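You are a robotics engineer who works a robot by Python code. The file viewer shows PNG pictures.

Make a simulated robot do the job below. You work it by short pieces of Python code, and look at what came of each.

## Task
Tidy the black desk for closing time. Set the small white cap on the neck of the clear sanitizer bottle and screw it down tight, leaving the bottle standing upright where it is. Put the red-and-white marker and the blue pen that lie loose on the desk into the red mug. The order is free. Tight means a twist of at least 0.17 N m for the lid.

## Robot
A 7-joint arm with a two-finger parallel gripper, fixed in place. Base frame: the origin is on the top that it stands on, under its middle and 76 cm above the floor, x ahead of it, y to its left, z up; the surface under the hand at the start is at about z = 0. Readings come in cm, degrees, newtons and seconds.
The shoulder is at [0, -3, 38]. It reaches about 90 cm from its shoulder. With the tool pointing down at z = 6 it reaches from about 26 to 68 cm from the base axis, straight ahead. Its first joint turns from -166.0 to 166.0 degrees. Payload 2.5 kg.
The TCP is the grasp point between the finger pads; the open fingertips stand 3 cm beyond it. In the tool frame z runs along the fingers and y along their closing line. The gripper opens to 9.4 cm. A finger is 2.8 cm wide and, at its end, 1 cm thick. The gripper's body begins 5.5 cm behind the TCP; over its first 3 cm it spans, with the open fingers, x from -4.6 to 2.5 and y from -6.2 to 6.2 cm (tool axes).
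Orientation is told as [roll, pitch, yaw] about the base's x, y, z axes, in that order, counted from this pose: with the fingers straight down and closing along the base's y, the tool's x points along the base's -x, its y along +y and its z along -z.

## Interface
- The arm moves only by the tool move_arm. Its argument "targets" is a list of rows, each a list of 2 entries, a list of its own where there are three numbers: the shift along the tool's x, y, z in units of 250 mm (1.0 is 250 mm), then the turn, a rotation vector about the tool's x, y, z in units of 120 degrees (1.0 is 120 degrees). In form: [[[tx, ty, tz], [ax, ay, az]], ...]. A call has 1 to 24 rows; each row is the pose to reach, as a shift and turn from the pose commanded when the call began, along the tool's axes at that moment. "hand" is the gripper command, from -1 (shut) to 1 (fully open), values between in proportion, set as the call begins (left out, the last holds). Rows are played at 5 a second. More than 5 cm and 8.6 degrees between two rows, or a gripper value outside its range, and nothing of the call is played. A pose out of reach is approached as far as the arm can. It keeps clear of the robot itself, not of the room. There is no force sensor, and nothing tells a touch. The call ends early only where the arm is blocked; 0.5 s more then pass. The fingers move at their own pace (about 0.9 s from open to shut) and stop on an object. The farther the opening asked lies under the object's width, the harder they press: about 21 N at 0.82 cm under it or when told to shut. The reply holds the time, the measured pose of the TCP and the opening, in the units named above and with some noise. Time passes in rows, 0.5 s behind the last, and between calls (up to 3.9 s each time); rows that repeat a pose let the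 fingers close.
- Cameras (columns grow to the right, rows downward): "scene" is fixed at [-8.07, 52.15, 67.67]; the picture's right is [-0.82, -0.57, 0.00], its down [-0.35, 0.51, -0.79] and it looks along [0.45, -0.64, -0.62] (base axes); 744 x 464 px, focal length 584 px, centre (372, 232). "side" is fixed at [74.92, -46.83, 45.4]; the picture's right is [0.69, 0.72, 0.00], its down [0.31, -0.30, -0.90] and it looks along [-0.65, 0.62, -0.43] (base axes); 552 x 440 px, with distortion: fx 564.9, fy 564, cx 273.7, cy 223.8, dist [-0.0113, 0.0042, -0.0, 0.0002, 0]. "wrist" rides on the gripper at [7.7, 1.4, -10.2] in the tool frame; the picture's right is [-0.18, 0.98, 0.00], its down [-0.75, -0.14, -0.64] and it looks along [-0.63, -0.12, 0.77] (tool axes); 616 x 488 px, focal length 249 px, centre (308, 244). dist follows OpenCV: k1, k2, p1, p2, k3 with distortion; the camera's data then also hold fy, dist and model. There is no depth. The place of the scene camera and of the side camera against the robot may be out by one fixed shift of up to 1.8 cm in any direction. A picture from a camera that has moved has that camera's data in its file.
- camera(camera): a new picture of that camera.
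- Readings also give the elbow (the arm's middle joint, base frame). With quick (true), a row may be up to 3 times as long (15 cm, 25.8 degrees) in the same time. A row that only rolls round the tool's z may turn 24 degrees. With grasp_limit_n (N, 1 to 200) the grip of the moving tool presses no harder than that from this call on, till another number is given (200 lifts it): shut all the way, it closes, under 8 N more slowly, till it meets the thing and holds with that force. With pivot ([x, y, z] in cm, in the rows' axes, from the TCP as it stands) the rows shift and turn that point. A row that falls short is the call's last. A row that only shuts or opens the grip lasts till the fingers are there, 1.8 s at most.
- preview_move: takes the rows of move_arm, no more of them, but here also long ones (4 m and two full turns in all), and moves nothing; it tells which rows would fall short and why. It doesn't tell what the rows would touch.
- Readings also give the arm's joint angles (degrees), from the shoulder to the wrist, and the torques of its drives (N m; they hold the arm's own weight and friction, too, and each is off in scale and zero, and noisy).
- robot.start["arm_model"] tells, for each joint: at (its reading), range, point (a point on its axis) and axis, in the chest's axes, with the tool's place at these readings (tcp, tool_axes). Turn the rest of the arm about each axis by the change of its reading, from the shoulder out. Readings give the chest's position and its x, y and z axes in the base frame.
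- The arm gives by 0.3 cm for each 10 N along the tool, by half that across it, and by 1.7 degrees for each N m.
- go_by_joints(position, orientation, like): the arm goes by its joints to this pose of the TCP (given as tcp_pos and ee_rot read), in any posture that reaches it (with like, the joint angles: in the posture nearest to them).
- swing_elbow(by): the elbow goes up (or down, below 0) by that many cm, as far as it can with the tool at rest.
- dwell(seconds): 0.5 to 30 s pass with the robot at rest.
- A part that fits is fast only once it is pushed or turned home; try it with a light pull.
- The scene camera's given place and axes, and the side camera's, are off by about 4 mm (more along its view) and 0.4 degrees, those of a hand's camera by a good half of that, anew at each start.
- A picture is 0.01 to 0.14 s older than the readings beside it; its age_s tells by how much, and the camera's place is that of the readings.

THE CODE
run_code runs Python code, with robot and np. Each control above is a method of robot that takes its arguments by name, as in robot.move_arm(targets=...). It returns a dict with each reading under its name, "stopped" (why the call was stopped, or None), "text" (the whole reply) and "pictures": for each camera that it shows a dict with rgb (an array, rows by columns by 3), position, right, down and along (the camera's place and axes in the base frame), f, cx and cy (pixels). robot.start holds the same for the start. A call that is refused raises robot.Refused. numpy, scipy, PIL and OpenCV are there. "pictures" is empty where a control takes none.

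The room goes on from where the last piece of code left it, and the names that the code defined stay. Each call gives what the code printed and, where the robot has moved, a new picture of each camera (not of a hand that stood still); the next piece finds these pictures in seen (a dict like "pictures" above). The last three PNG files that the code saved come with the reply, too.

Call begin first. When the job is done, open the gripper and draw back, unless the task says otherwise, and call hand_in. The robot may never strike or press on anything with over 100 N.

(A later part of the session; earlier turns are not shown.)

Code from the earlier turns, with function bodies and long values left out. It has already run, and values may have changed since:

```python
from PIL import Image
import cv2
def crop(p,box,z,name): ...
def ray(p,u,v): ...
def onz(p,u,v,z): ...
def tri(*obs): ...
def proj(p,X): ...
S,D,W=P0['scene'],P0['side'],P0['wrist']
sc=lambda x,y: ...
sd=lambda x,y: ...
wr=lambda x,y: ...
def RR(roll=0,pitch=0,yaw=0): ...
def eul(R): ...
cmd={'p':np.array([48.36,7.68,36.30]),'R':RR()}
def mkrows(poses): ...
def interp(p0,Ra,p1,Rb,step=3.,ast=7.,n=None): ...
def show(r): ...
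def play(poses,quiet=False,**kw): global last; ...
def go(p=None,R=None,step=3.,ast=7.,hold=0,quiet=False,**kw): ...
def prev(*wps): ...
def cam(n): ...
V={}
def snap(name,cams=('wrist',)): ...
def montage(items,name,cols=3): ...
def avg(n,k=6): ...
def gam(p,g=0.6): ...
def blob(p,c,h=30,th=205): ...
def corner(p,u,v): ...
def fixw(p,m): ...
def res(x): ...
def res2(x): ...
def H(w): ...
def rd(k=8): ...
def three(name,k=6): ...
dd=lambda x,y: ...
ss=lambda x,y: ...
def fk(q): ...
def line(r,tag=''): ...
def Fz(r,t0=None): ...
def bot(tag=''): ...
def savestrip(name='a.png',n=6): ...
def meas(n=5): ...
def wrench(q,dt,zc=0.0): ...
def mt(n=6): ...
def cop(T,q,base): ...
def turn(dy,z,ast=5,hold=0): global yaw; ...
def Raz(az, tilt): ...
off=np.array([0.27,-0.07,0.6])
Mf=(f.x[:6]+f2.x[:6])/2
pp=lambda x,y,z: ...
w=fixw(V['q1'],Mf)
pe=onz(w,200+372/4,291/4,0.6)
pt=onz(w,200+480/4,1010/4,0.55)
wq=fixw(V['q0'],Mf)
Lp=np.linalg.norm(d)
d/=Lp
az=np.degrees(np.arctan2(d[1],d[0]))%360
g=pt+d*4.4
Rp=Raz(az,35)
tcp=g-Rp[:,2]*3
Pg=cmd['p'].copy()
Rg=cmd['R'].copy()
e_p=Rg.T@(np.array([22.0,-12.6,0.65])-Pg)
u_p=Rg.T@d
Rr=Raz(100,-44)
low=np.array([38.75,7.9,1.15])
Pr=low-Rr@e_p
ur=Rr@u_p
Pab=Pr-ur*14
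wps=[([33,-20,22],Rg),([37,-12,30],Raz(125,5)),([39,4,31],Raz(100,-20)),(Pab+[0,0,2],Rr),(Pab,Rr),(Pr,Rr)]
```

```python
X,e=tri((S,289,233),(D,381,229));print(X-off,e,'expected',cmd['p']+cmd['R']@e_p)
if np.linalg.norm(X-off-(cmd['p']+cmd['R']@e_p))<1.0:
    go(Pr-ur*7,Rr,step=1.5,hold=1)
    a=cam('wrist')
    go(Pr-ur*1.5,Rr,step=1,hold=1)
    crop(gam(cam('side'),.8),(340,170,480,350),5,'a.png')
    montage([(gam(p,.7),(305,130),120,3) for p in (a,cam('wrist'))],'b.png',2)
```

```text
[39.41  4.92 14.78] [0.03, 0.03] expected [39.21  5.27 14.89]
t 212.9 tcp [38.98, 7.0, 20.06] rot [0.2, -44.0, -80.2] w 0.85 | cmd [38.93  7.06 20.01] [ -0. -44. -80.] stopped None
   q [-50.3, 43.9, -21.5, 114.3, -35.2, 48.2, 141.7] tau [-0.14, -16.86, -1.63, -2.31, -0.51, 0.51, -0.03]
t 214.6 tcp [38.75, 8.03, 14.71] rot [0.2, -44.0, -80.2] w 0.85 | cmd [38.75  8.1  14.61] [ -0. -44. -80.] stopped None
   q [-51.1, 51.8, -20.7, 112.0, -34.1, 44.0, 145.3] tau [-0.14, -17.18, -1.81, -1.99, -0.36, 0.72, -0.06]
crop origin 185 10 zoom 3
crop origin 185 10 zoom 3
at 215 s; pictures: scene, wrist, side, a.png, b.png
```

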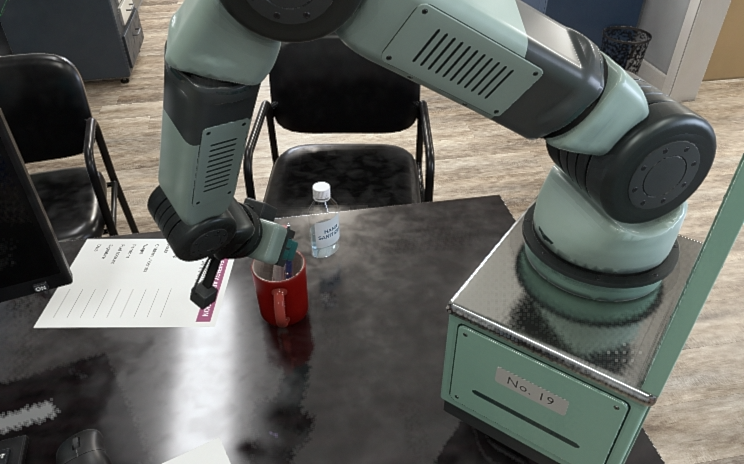

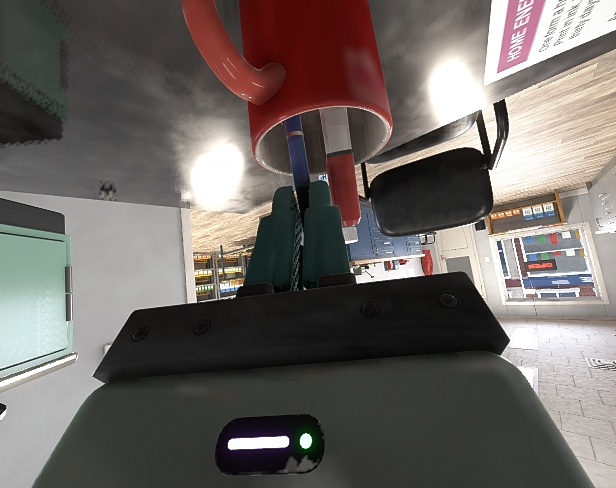

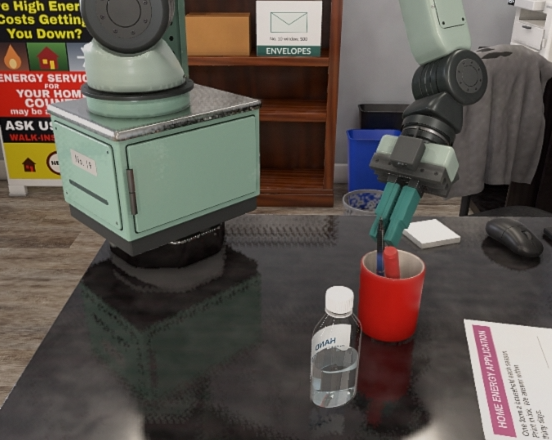

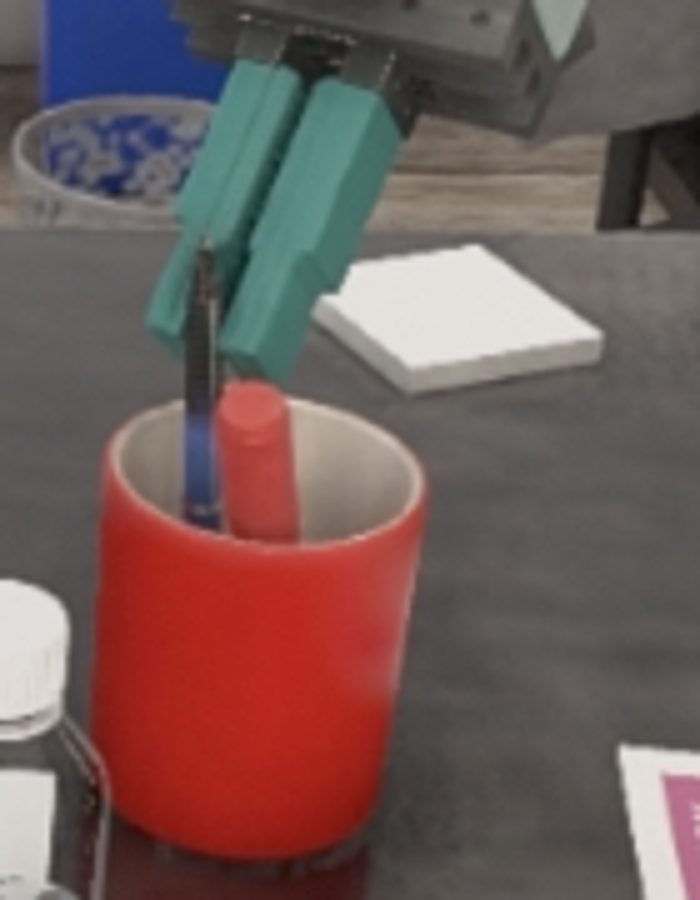

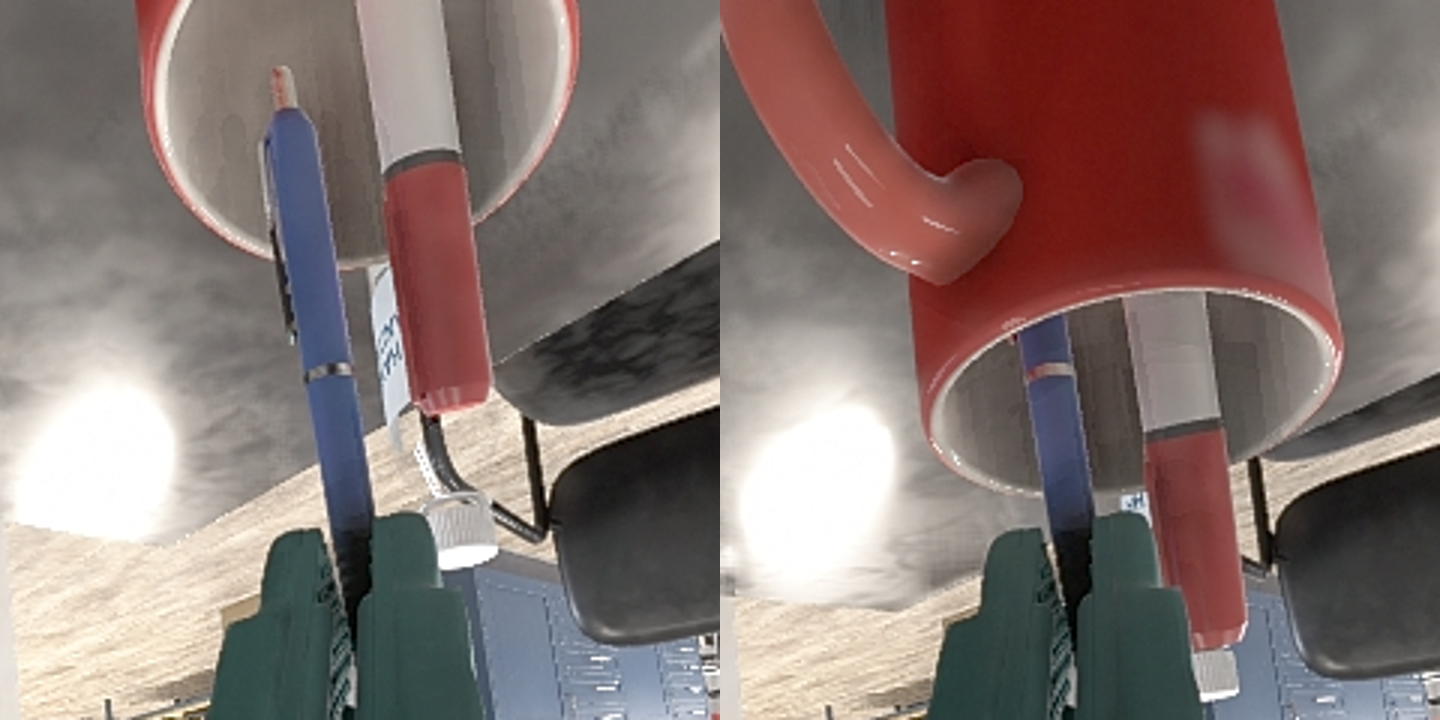

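```python
go(Pr-ur*0.15+[0.1,0,0],Rr,step=.4,hold=1)
go(hand=H(2.1),grasp_limit_n=200,hold=5)
go(cmd['p']-Rr[:,2]*5+[0,0,1],Rr,step=1.2)
go([39,12,27],Raz(100,-15))
go([43,3,26],Raz(120,0),hand=1,hold=2)
crop(gam(avg('side',2),.8),(290,220,450,420),5,'a.png')
crop(gam(avg('wrist',2),.8),(220,20,420,220),4,'b.png')
crop(gam(avg('scene',2),.8),(230,170,380,340),5,'c.png')
```

```text
t 215.9 tcp [38.94, 8.41, 13.25] rot [0.2, -44.0, -80.2] w 0.85 | cmd [38.8   8.35 13.29] [ -0. -44. -80.] stopped None
   q [-51.1, 53.9, -20.5, 110.9, -33.8, 43.3, 145.9] tau [-0.34, -17.03, -1.97, -1.84, -0.43, 0.56, 0.02]
t 217.9 tcp [38.93, 8.41, 13.24] rot [0.2, -44.0, -80.2] w 2.17 | cmd [38.8   8.35 13.29] [ -0. -44. -80.] stopped None
   q [-51.1, 53.9, -20.5, 110.9, -33.8, 43.3, 145.9] tau [-0.03, -17.52, -2.03, -1.71, -0.44, 0.61, -0.01]
t 219.3 tcp [38.15, 11.68, 17.77] rot [0.2, -43.9, -80.3] w 2.17 | cmd [38.2  11.77 17.88] [ -0. -44. -80.] stopped None
   q [-52.8, 48.0, -18.2, 109.2, -32.0, 51.6, 144.1] tau [-0.06, -17.64, -1.71, -2.84, -0.44, 0.69, -0.05]
t 220.8 tcp [39.19, 11.82, 27.06] rot [0.1, -14.7, -80.0] w 2.17 | cmd [39. 12. 27.] [ -0. -15. -80.] stopped None
   q [-33.8, 26.1, -7.5, 114.1, -15.4, 45.1, 118.3] tau [-0.44, -14.1, 0.7, -4.47, -0.2, -0.03, -0.03]
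t 222.1 tcp [43.11, 3.01, 25.86] rot [0.0, 0.0, -60.0] w 9.37 | cmd [43.  3. 26.] [  0.   0. -60.] stopped None
   q [-4.5, 27.0, 4.2, 113.2, -2.9, 39.9, 70.3] tau [-0.65, -14.68, 0.99, -4.56, -0.16, -0.1, 0.03]
at 222 s; pictures: scene, wrist, side, a.png, b.png, c.png
```

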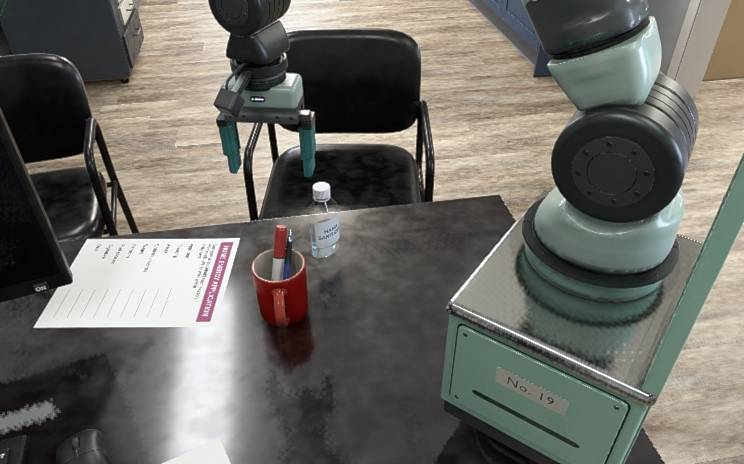

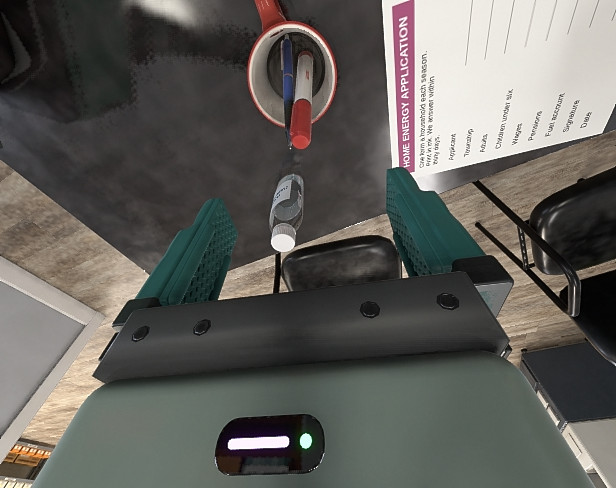

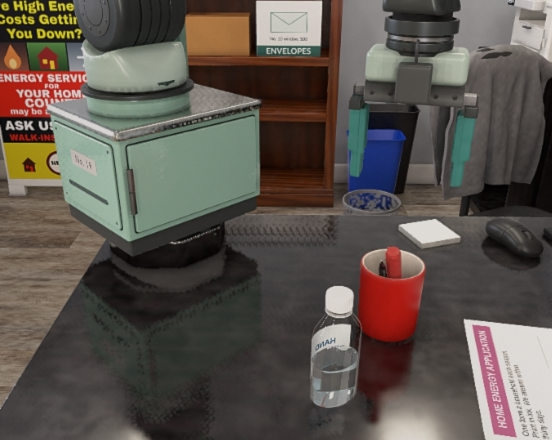

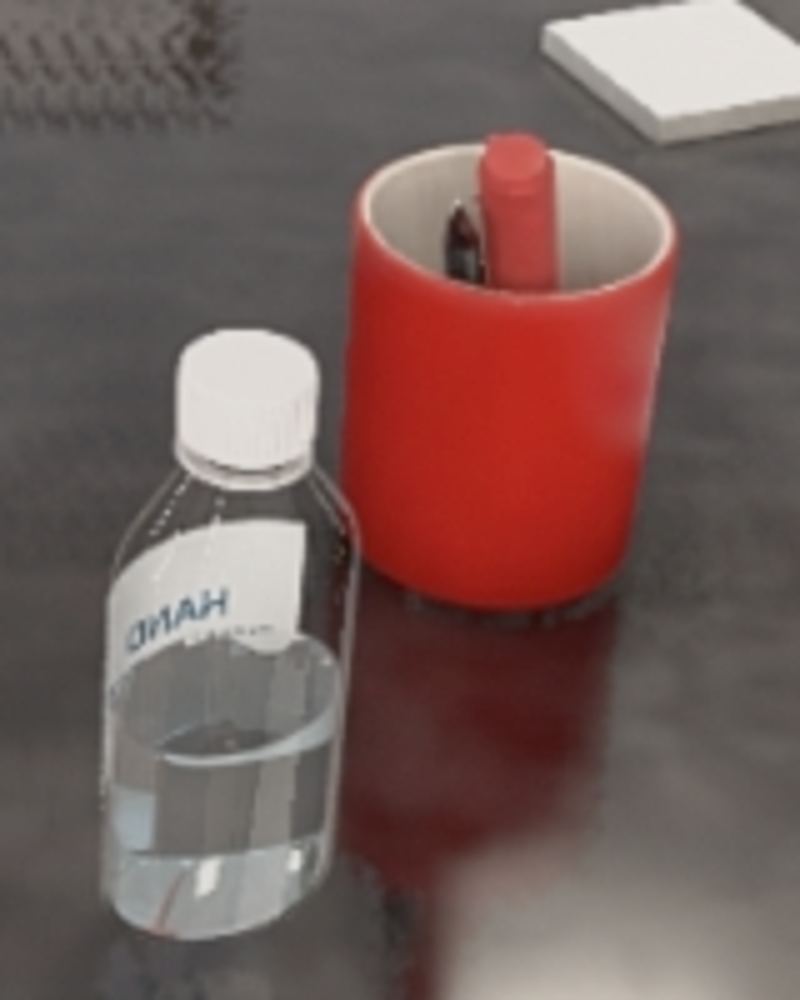

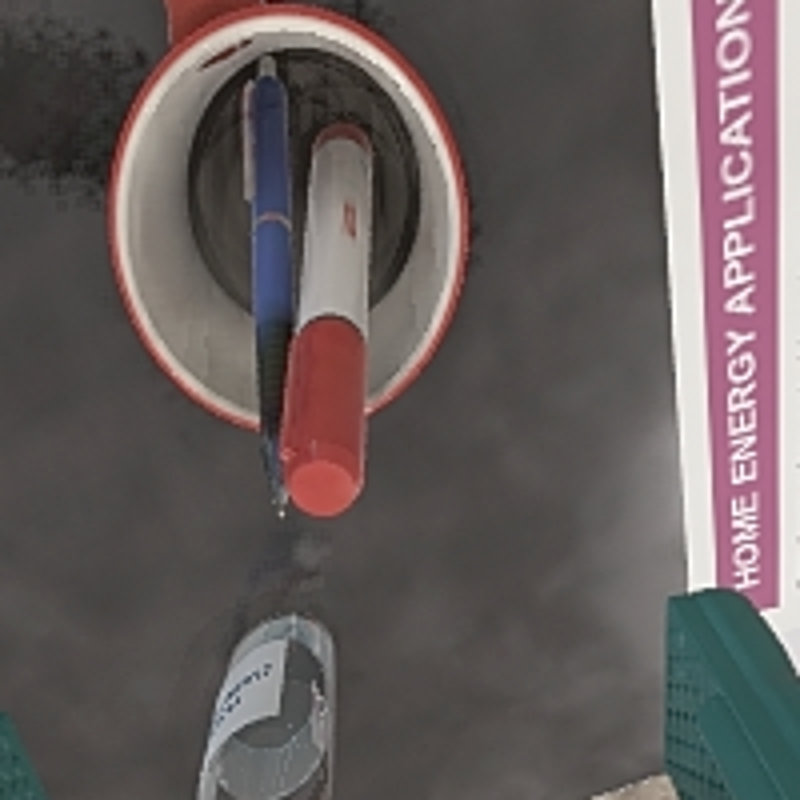

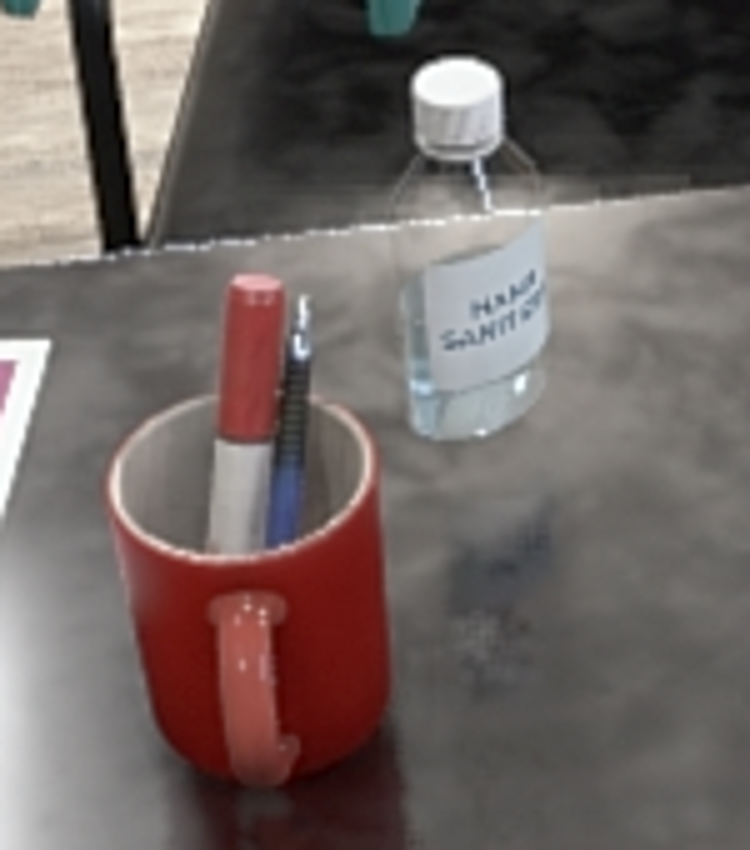

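```python
yaw=-2.;pit=0;rol=0
go([44.2,-8.1,26],RR(0,0,yaw),hand=H(4.6))
go([44.15,-8.2,18],None,step=2)
XY=[44.15,-8.2]
go(XY+[15.45],None,step=1,hold=2)
V['r0']=avg('wrist',4)
montage([(V[k],(305,195),40,7) for k in ['k6','m0','r0']],'b.png',3)
```

```text
t 224.4 tcp [44.27, -8.12, 26.03] rot [0.2, 0.0, -2.1] w 4.63 | cmd [44.2 -8.1 26. ] [-0. -0. -2.] stopped None
   q [21.4, 29.2, 18.5, 111.0, -12.9, 41.8, 6.5] tau [0.03, -14.9, 2.06, -4.87, -0.14, -0.01, 0.01]
t 225.7 tcp [44.3, -8.22, 17.86] rot [0.3, -0.1, -2.0] w 4.63 | cmd [44.15 -8.2  18.  ] [-0. -0. -2.] stopped None
   q [17.9, 38.5, 14.1, 112.7, -16.6, 30.8, 9.7] tau [-0.15, -17.11, 2.01, -3.2, -0.11, -0.13, 0.0]
t 226.8 tcp [44.28, -8.32, 15.31] rot [0.3, -0.1, -2.0] w 4.63 | cmd [44.15 -8.2  15.45] [-0. -0. -2.] stopped None
   q [16.8, 41.5, 12.6, 112.7, -17.6, 27.6, 10.5] tau [-0.47, -17.25, 2.09, -3.27, -0.05, -0.04, -0.02]
crop origin 265 155 zoom 7
crop origin 265 155 zoom 7
crop origin 265 155 zoom 7
at 227 s; pictures: scene, wrist, side, b.png
```

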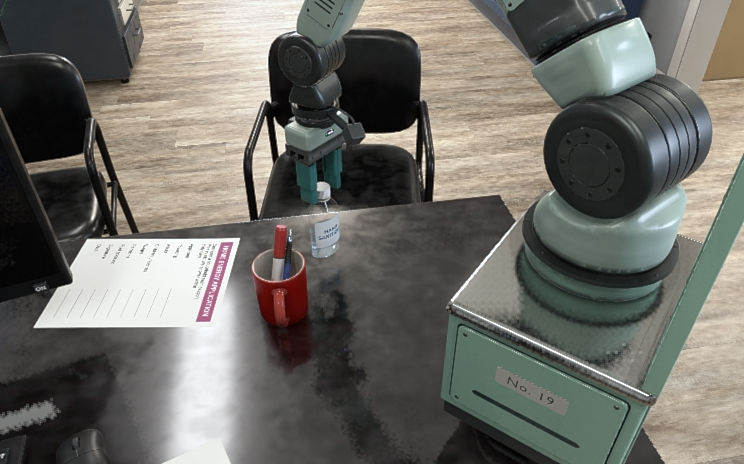

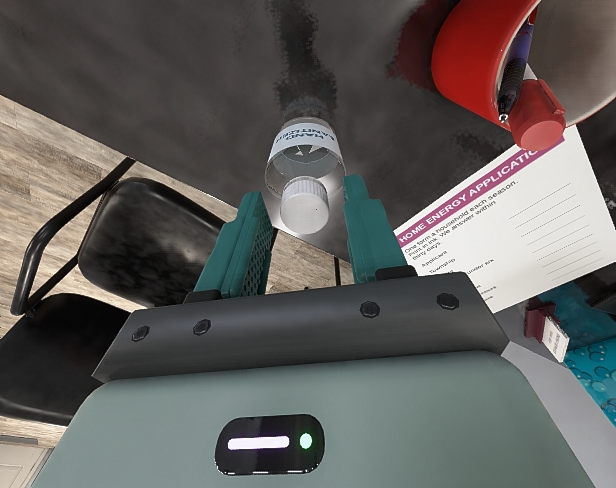

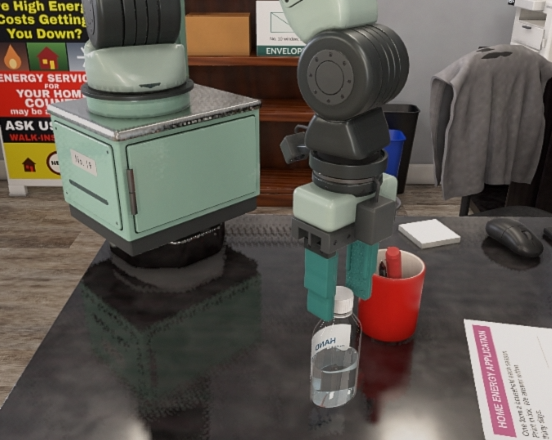

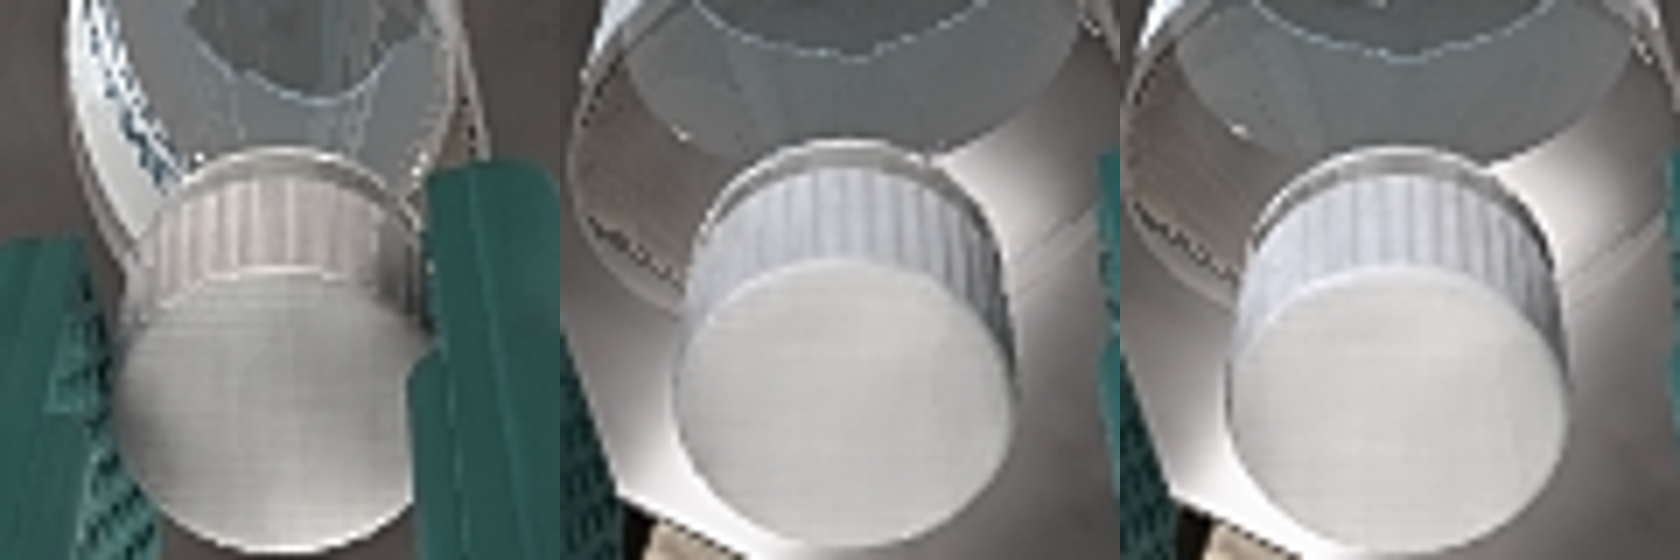

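```python
XY=[44.15,-8.18]
turn(0,15.45,hold=1);T0,q=mt(5)
go(hand=-1,hold=5)
base_xy=np.array(XY)
for z in (15.15,14.85,14.55,14.25):
    N=(15.45-z)*26
    XY=list(base_xy+np.array([-0.0052*N,0.0006*N]));pit=0.01*N
    r=turn(0,z)
T,q=mt(2);print('   d',T-T0)
V['r1']=avg('wrist',4);bot('before')
for i in range(6):
    r=turn(-1.5,z);cop(np.array(r['joint torques']),r['joint angles'],T0)
    if r['joint torques'][6]>0.33 or r['tcp_pos'][2]<15.1: break
meas(2)
V['r2']=avg('wrist',4);bot('after')
montage([(V[k],(305,170),70,5) for k in ['r1','r2']],'b.png',3)
ims=[]
for k in ['r1','r2']:
    gg=V[k]['rgb'][168:204,278:332].astype(float).mean(2);gg=np.clip((gg-120)*2.4,0,255).astype(np.uint8)
    ims.append(cv2.resize(gg,None,fx=14,fy=7,interpolation=cv2.INTER_CUBIC))
Image.fromarray(np.vstack(ims)).save('c.png');savestrip(n=2)
```

```text
cmdz 15.45 yaw -2 tcp [44.3, -8.32, 15.34] rot [0.3, -0.1, -2.0] w 4.63 tau [0.01, -17.02, 1.99, -3.16, -0.08, -0.06, -0.03]
   tau [ -0.16 -16.86   2.02  -3.19  -0.09  -0.05  -0.04] tcp [44.29 -8.32 15.34] rot [ 0.3 -0.1 -2. ] t 229.9
t 231.6 tcp [44.29, -8.32, 15.34] rot [0.3, -0.1, -2.0] w 2.65 | cmd [44.15 -8.18 15.45] [ 0.  0. -2.] stopped None
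   q [16.8, 41.5, 12.6, 112.7, -17.6, 27.6, 10.5] tau [-0.25, -16.91, 2.21, -3.24, -0.06, -0.07, -0.02]
 cmdz 15.15 yaw -2 tcp [44.32, -8.33, 15.33] rot [0.3, -0.1, -2.0] w 2.65 tau [0.01, -13.26, 2.01, -2.45, -0.04, -0.31, -0.05]
 cmdz 14.85 yaw -2 tcp [44.3, -8.29, 15.33] rot [0.2, 0.0, -2.1] w 2.65 tau [0.17, -10.76, 1.54, -0.46, -0.06, -0.15, -0.03]
 cmdz 14.55 yaw -2 tcp [44.32, -8.3, 15.33] rot [0.2, 0.0, -2.1] w 2.65 tau [-0.48, -7.87, 1.47, -0.28, -0.02, -0.33, -0.08]
 cmdz 14.25 yaw -2 tcp [44.33, -8.32, 15.32] rot [0.2, 0.0, -2.1] w 2.66 tau [-0.6, -3.46, 0.46, 1.41, -0.29, -0.56, 0.04]
   tau [-0.12 -4.77  0.66  1.36 -0.18 -0.46 -0.03] tcp [44.33 -8.32 15.32] rot [ 0.1  0.  -2.1] t 234.5
   d [ 0.05 12.09 -1.36  4.56 -0.1  -0.41  0.01]
 cmdz 14.25 yaw -4 tcp [44.22, -8.24, 15.22] rot [-0.1, -0.1, -3.1] w 2.65 tau [0.17, -5.84, 0.52, 1.6, -0.01, -0.28, 0.14]
   wrench [ -1.27  -0.18 -25.94  -0.09  -0.5   -0.17] CoP cm [-2.7   0.22]
 cmdz 14.25 yaw -5 tcp [44.22, -8.22, 15.21] rot [-0.2, -0.2, -4.8] w 2.66 tau [0.27, -5.84, 0.76, 1.59, 0.1, -0.3, 0.17]
   wrench [ -1.31  -0.1  -25.78   0.07  -0.5   -0.21] CoP cm [-2.74 -0.33]
 cmdz 14.25 yaw -7 tcp [44.26, -8.24, 15.21] rot [-0.1, 0.0, -5.9] w 2.65 tau [-0.26, -5.96, 0.63, 1.62, 0.01, -0.32, 0.15]
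   wrench [ -1.37   0.45 -25.74  -0.2   -0.54  -0.19] CoP cm [-2.93  1.03]
 cmdz 14.25 yaw -8 tcp [44.23, -8.23, 15.2] rot [0.0, 0.0, -7.5] w 2.65 tau [-0.56, -5.72, 0.78, 1.49, 0.26, -0.31, 0.21]
   wrench [ -0.62   0.93 -25.97   0.07  -0.35  -0.25] CoP cm [-1.71  0.29]
 cmdz 14.25 yaw -10 tcp [44.26, -8.26, 15.18] rot [0.2, 0.0, -9.0] w 2.66 tau [-0.23, -5.7, 0.91, 1.16, 0.08, -0.53, 0.11]
   wrench [  0.13   0.34 -26.57   0.06  -0.43  -0.15] CoP cm [-1.56 -0.04]
 cmdz 14.25 yaw -11 tcp [44.26, -8.25, 15.17] rot [0.2, -0.1, -10.5] w 2.65 tau [0.11, -5.41, 0.86, 0.79, 0.06, -0.28, 0.1]
   wrench [  1.46  -0.36 -26.43   0.15   0.07  -0.14] CoP cm [ 1.11 -0.77]
   mean tau [ 0.14 -5.76  0.43  1.08 -0.05 -0.37  0.11] t7 [0.13 0.08] z 15.17 yaw -11.0 w 2.65 t 239.1
crop origin 235 100 zoom 5
crop origin 235 100 zoom 5
at 239 s; pictures: scene, wrist, side, b.png, c.png, a.png
```

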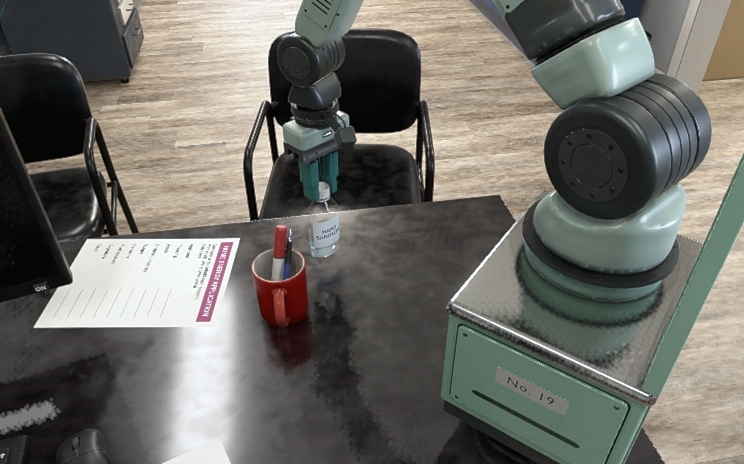

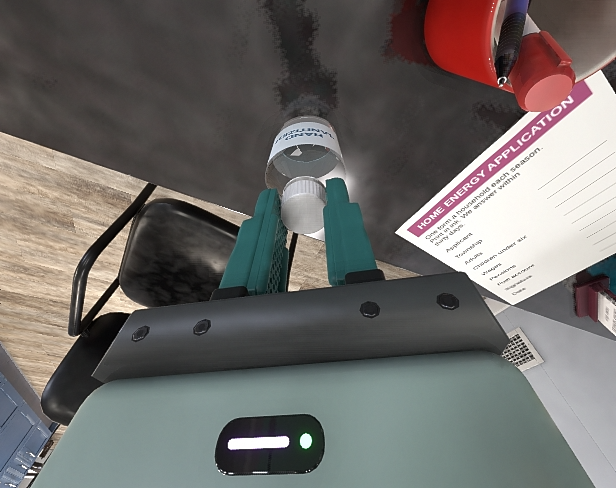

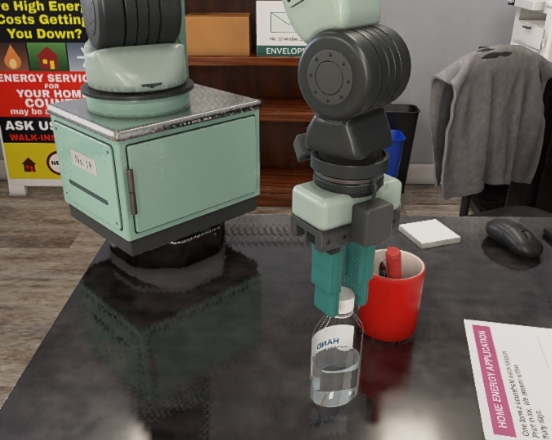

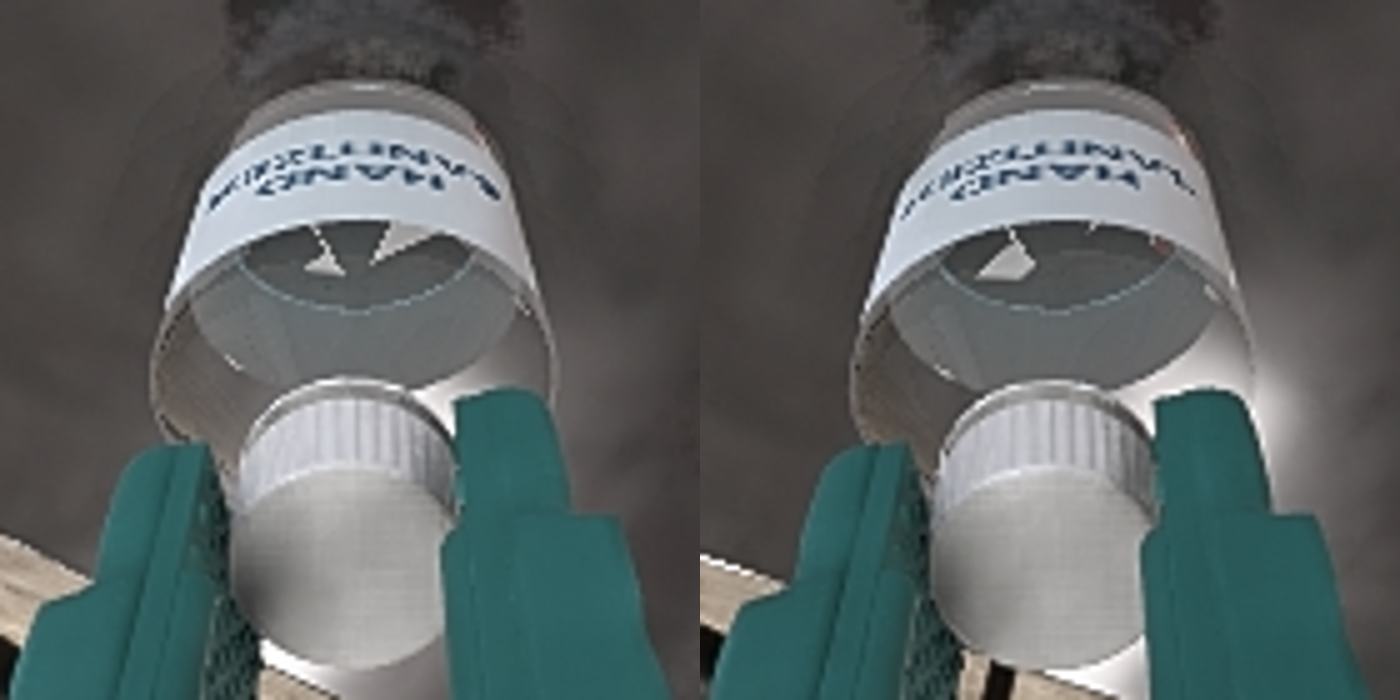

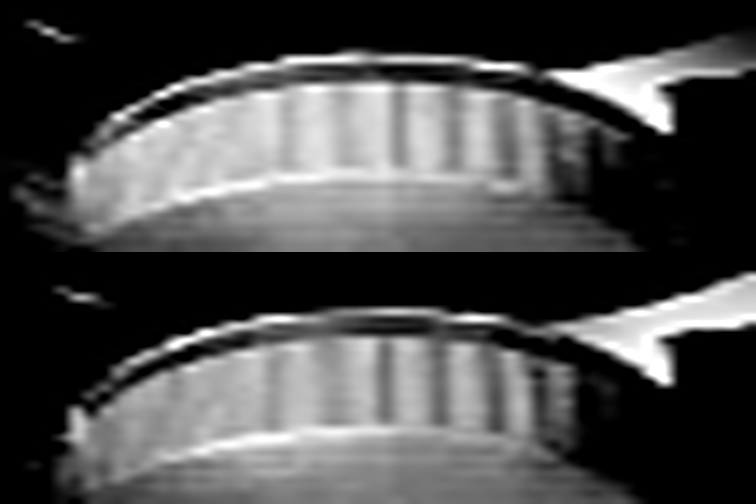

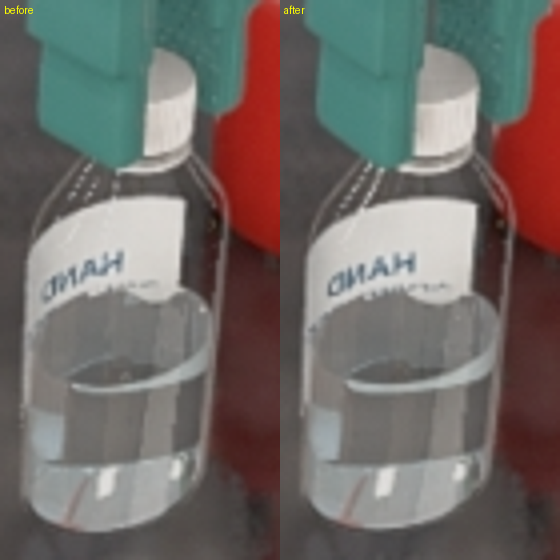

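```python
x0,y0=XY
for z,fr in ((14.6,.35),(15.0,.72),(15.35,1.0)):
    XY=[x0+0.17*fr,y0-0.02*fr];pit=0.3*(1-fr);r=turn(0,z)
go(hand=H(6),hold=4)
go([44.15,-8.2,25],RR(0,0,yaw),step=2)
go([47,0,36],RR(),hand=1,hold=2)
robot.dwell(seconds=3)
V['e1']=avg('side',3);V['e2']=avg('scene',3)
a=Image.fromarray(gam(D,.8)['rgb']).crop((295,225,445,420)).resize((600,780),Image.BICUBIC)
b=Image.fromarray(gam(V['e1'],.8)['rgb']).crop((295,225,445,420)).resize((600,780),Image.BICUBIC)
Image.fromarray(np.hstack([a,b])).save('a.png')
```

```text
cmdz 14.60 yaw -11 tcp [44.25, -8.26, 15.17] rot [0.1, 0.0, -11.0] w 2.65 tau [0.38, -9.5, 0.96, 0.25, -0.03, -0.23, -0.04]
 cmdz 15.00 yaw -11 tcp [44.24, -8.24, 15.17] rot [0.1, -0.1, -11.1] w 2.65 tau [-0.12, -13.98, 1.16, -1.25, -0.01, 0.04, 0.01]
 cmdz 15.35 yaw -11 tcp [44.22, -8.31, 15.34] rot [0.2, 0.1, -10.9] w 2.65 tau [-0.23, -16.1, 1.51, -3.18, -0.02, 0.21, -0.05]
t 241.9 tcp [44.23, -8.31, 15.34] rot [0.2, 0.1, -10.9] w 5.99 | cmd [44.16 -8.18 15.35] [  0.   0. -11.] stopped None
   q [15.0, 41.4, 10.2, 112.6, -14.3, 27.3, 16.5] tau [0.01, -16.9, 1.87, -3.23, -0.1, -0.06, -0.04]
t 243.4 tcp [44.24, -8.3, 25.03] rot [0.2, 0.1, -10.9] w 5.99 | cmd [44.15 -8.2  25.  ] [  0.   0. -11.] stopped None
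   q [19.0, 29.8, 15.3, 111.3, -11.3, 40.4, 14.0] tau [0.27, -15.08, 2.0, -4.7, -0.12, 0.06, -0.05]
t 244.8 tcp [46.98, -0.04, 36.07] rot [0.2, -0.2, 0.3] w 9.35 | cmd [47.  0. 36.] [-0.  0. -0.] stopped None
   q [12.4, 23.6, 20.8, 99.1, -9.5, 58.8, 11.5] tau [0.36, -14.69, 2.22, -5.57, 0.02, -0.07, -0.06]
at 248 s; pictures: scene, wrist, side, a.png
```

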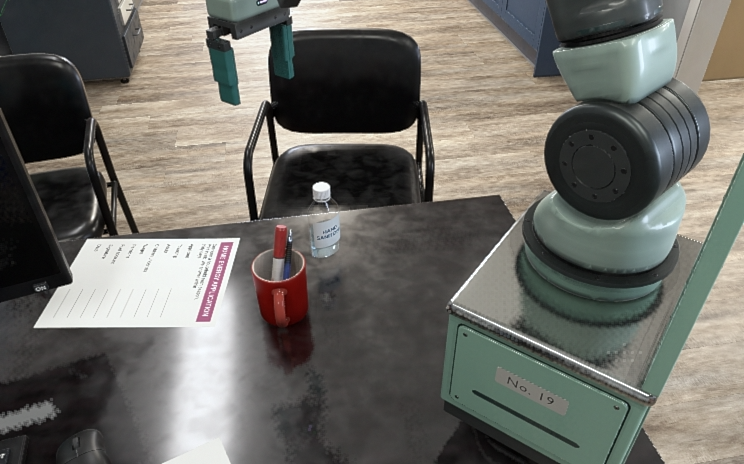

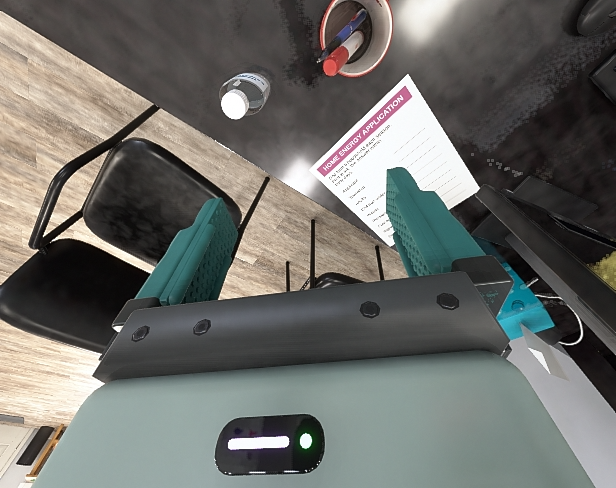

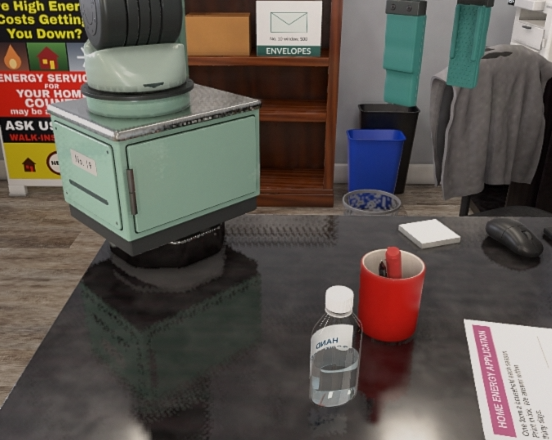

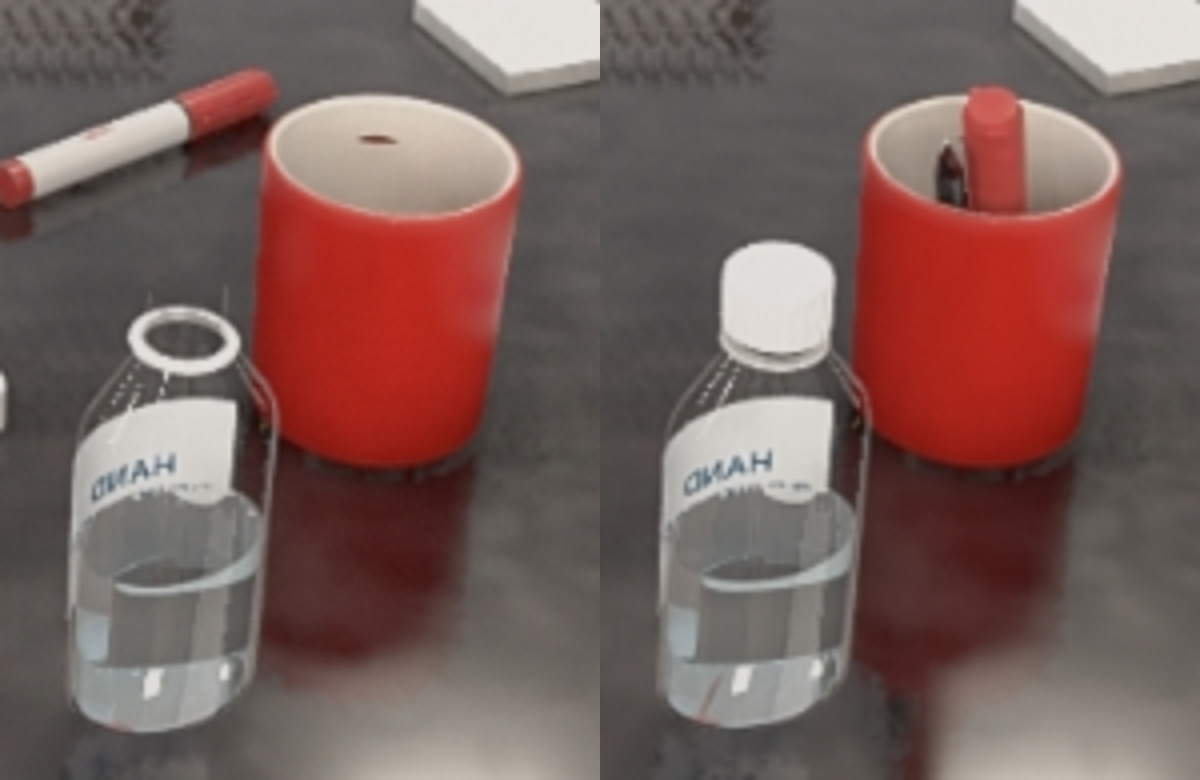

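Request:
hand_in()

```text
Handed in.
```

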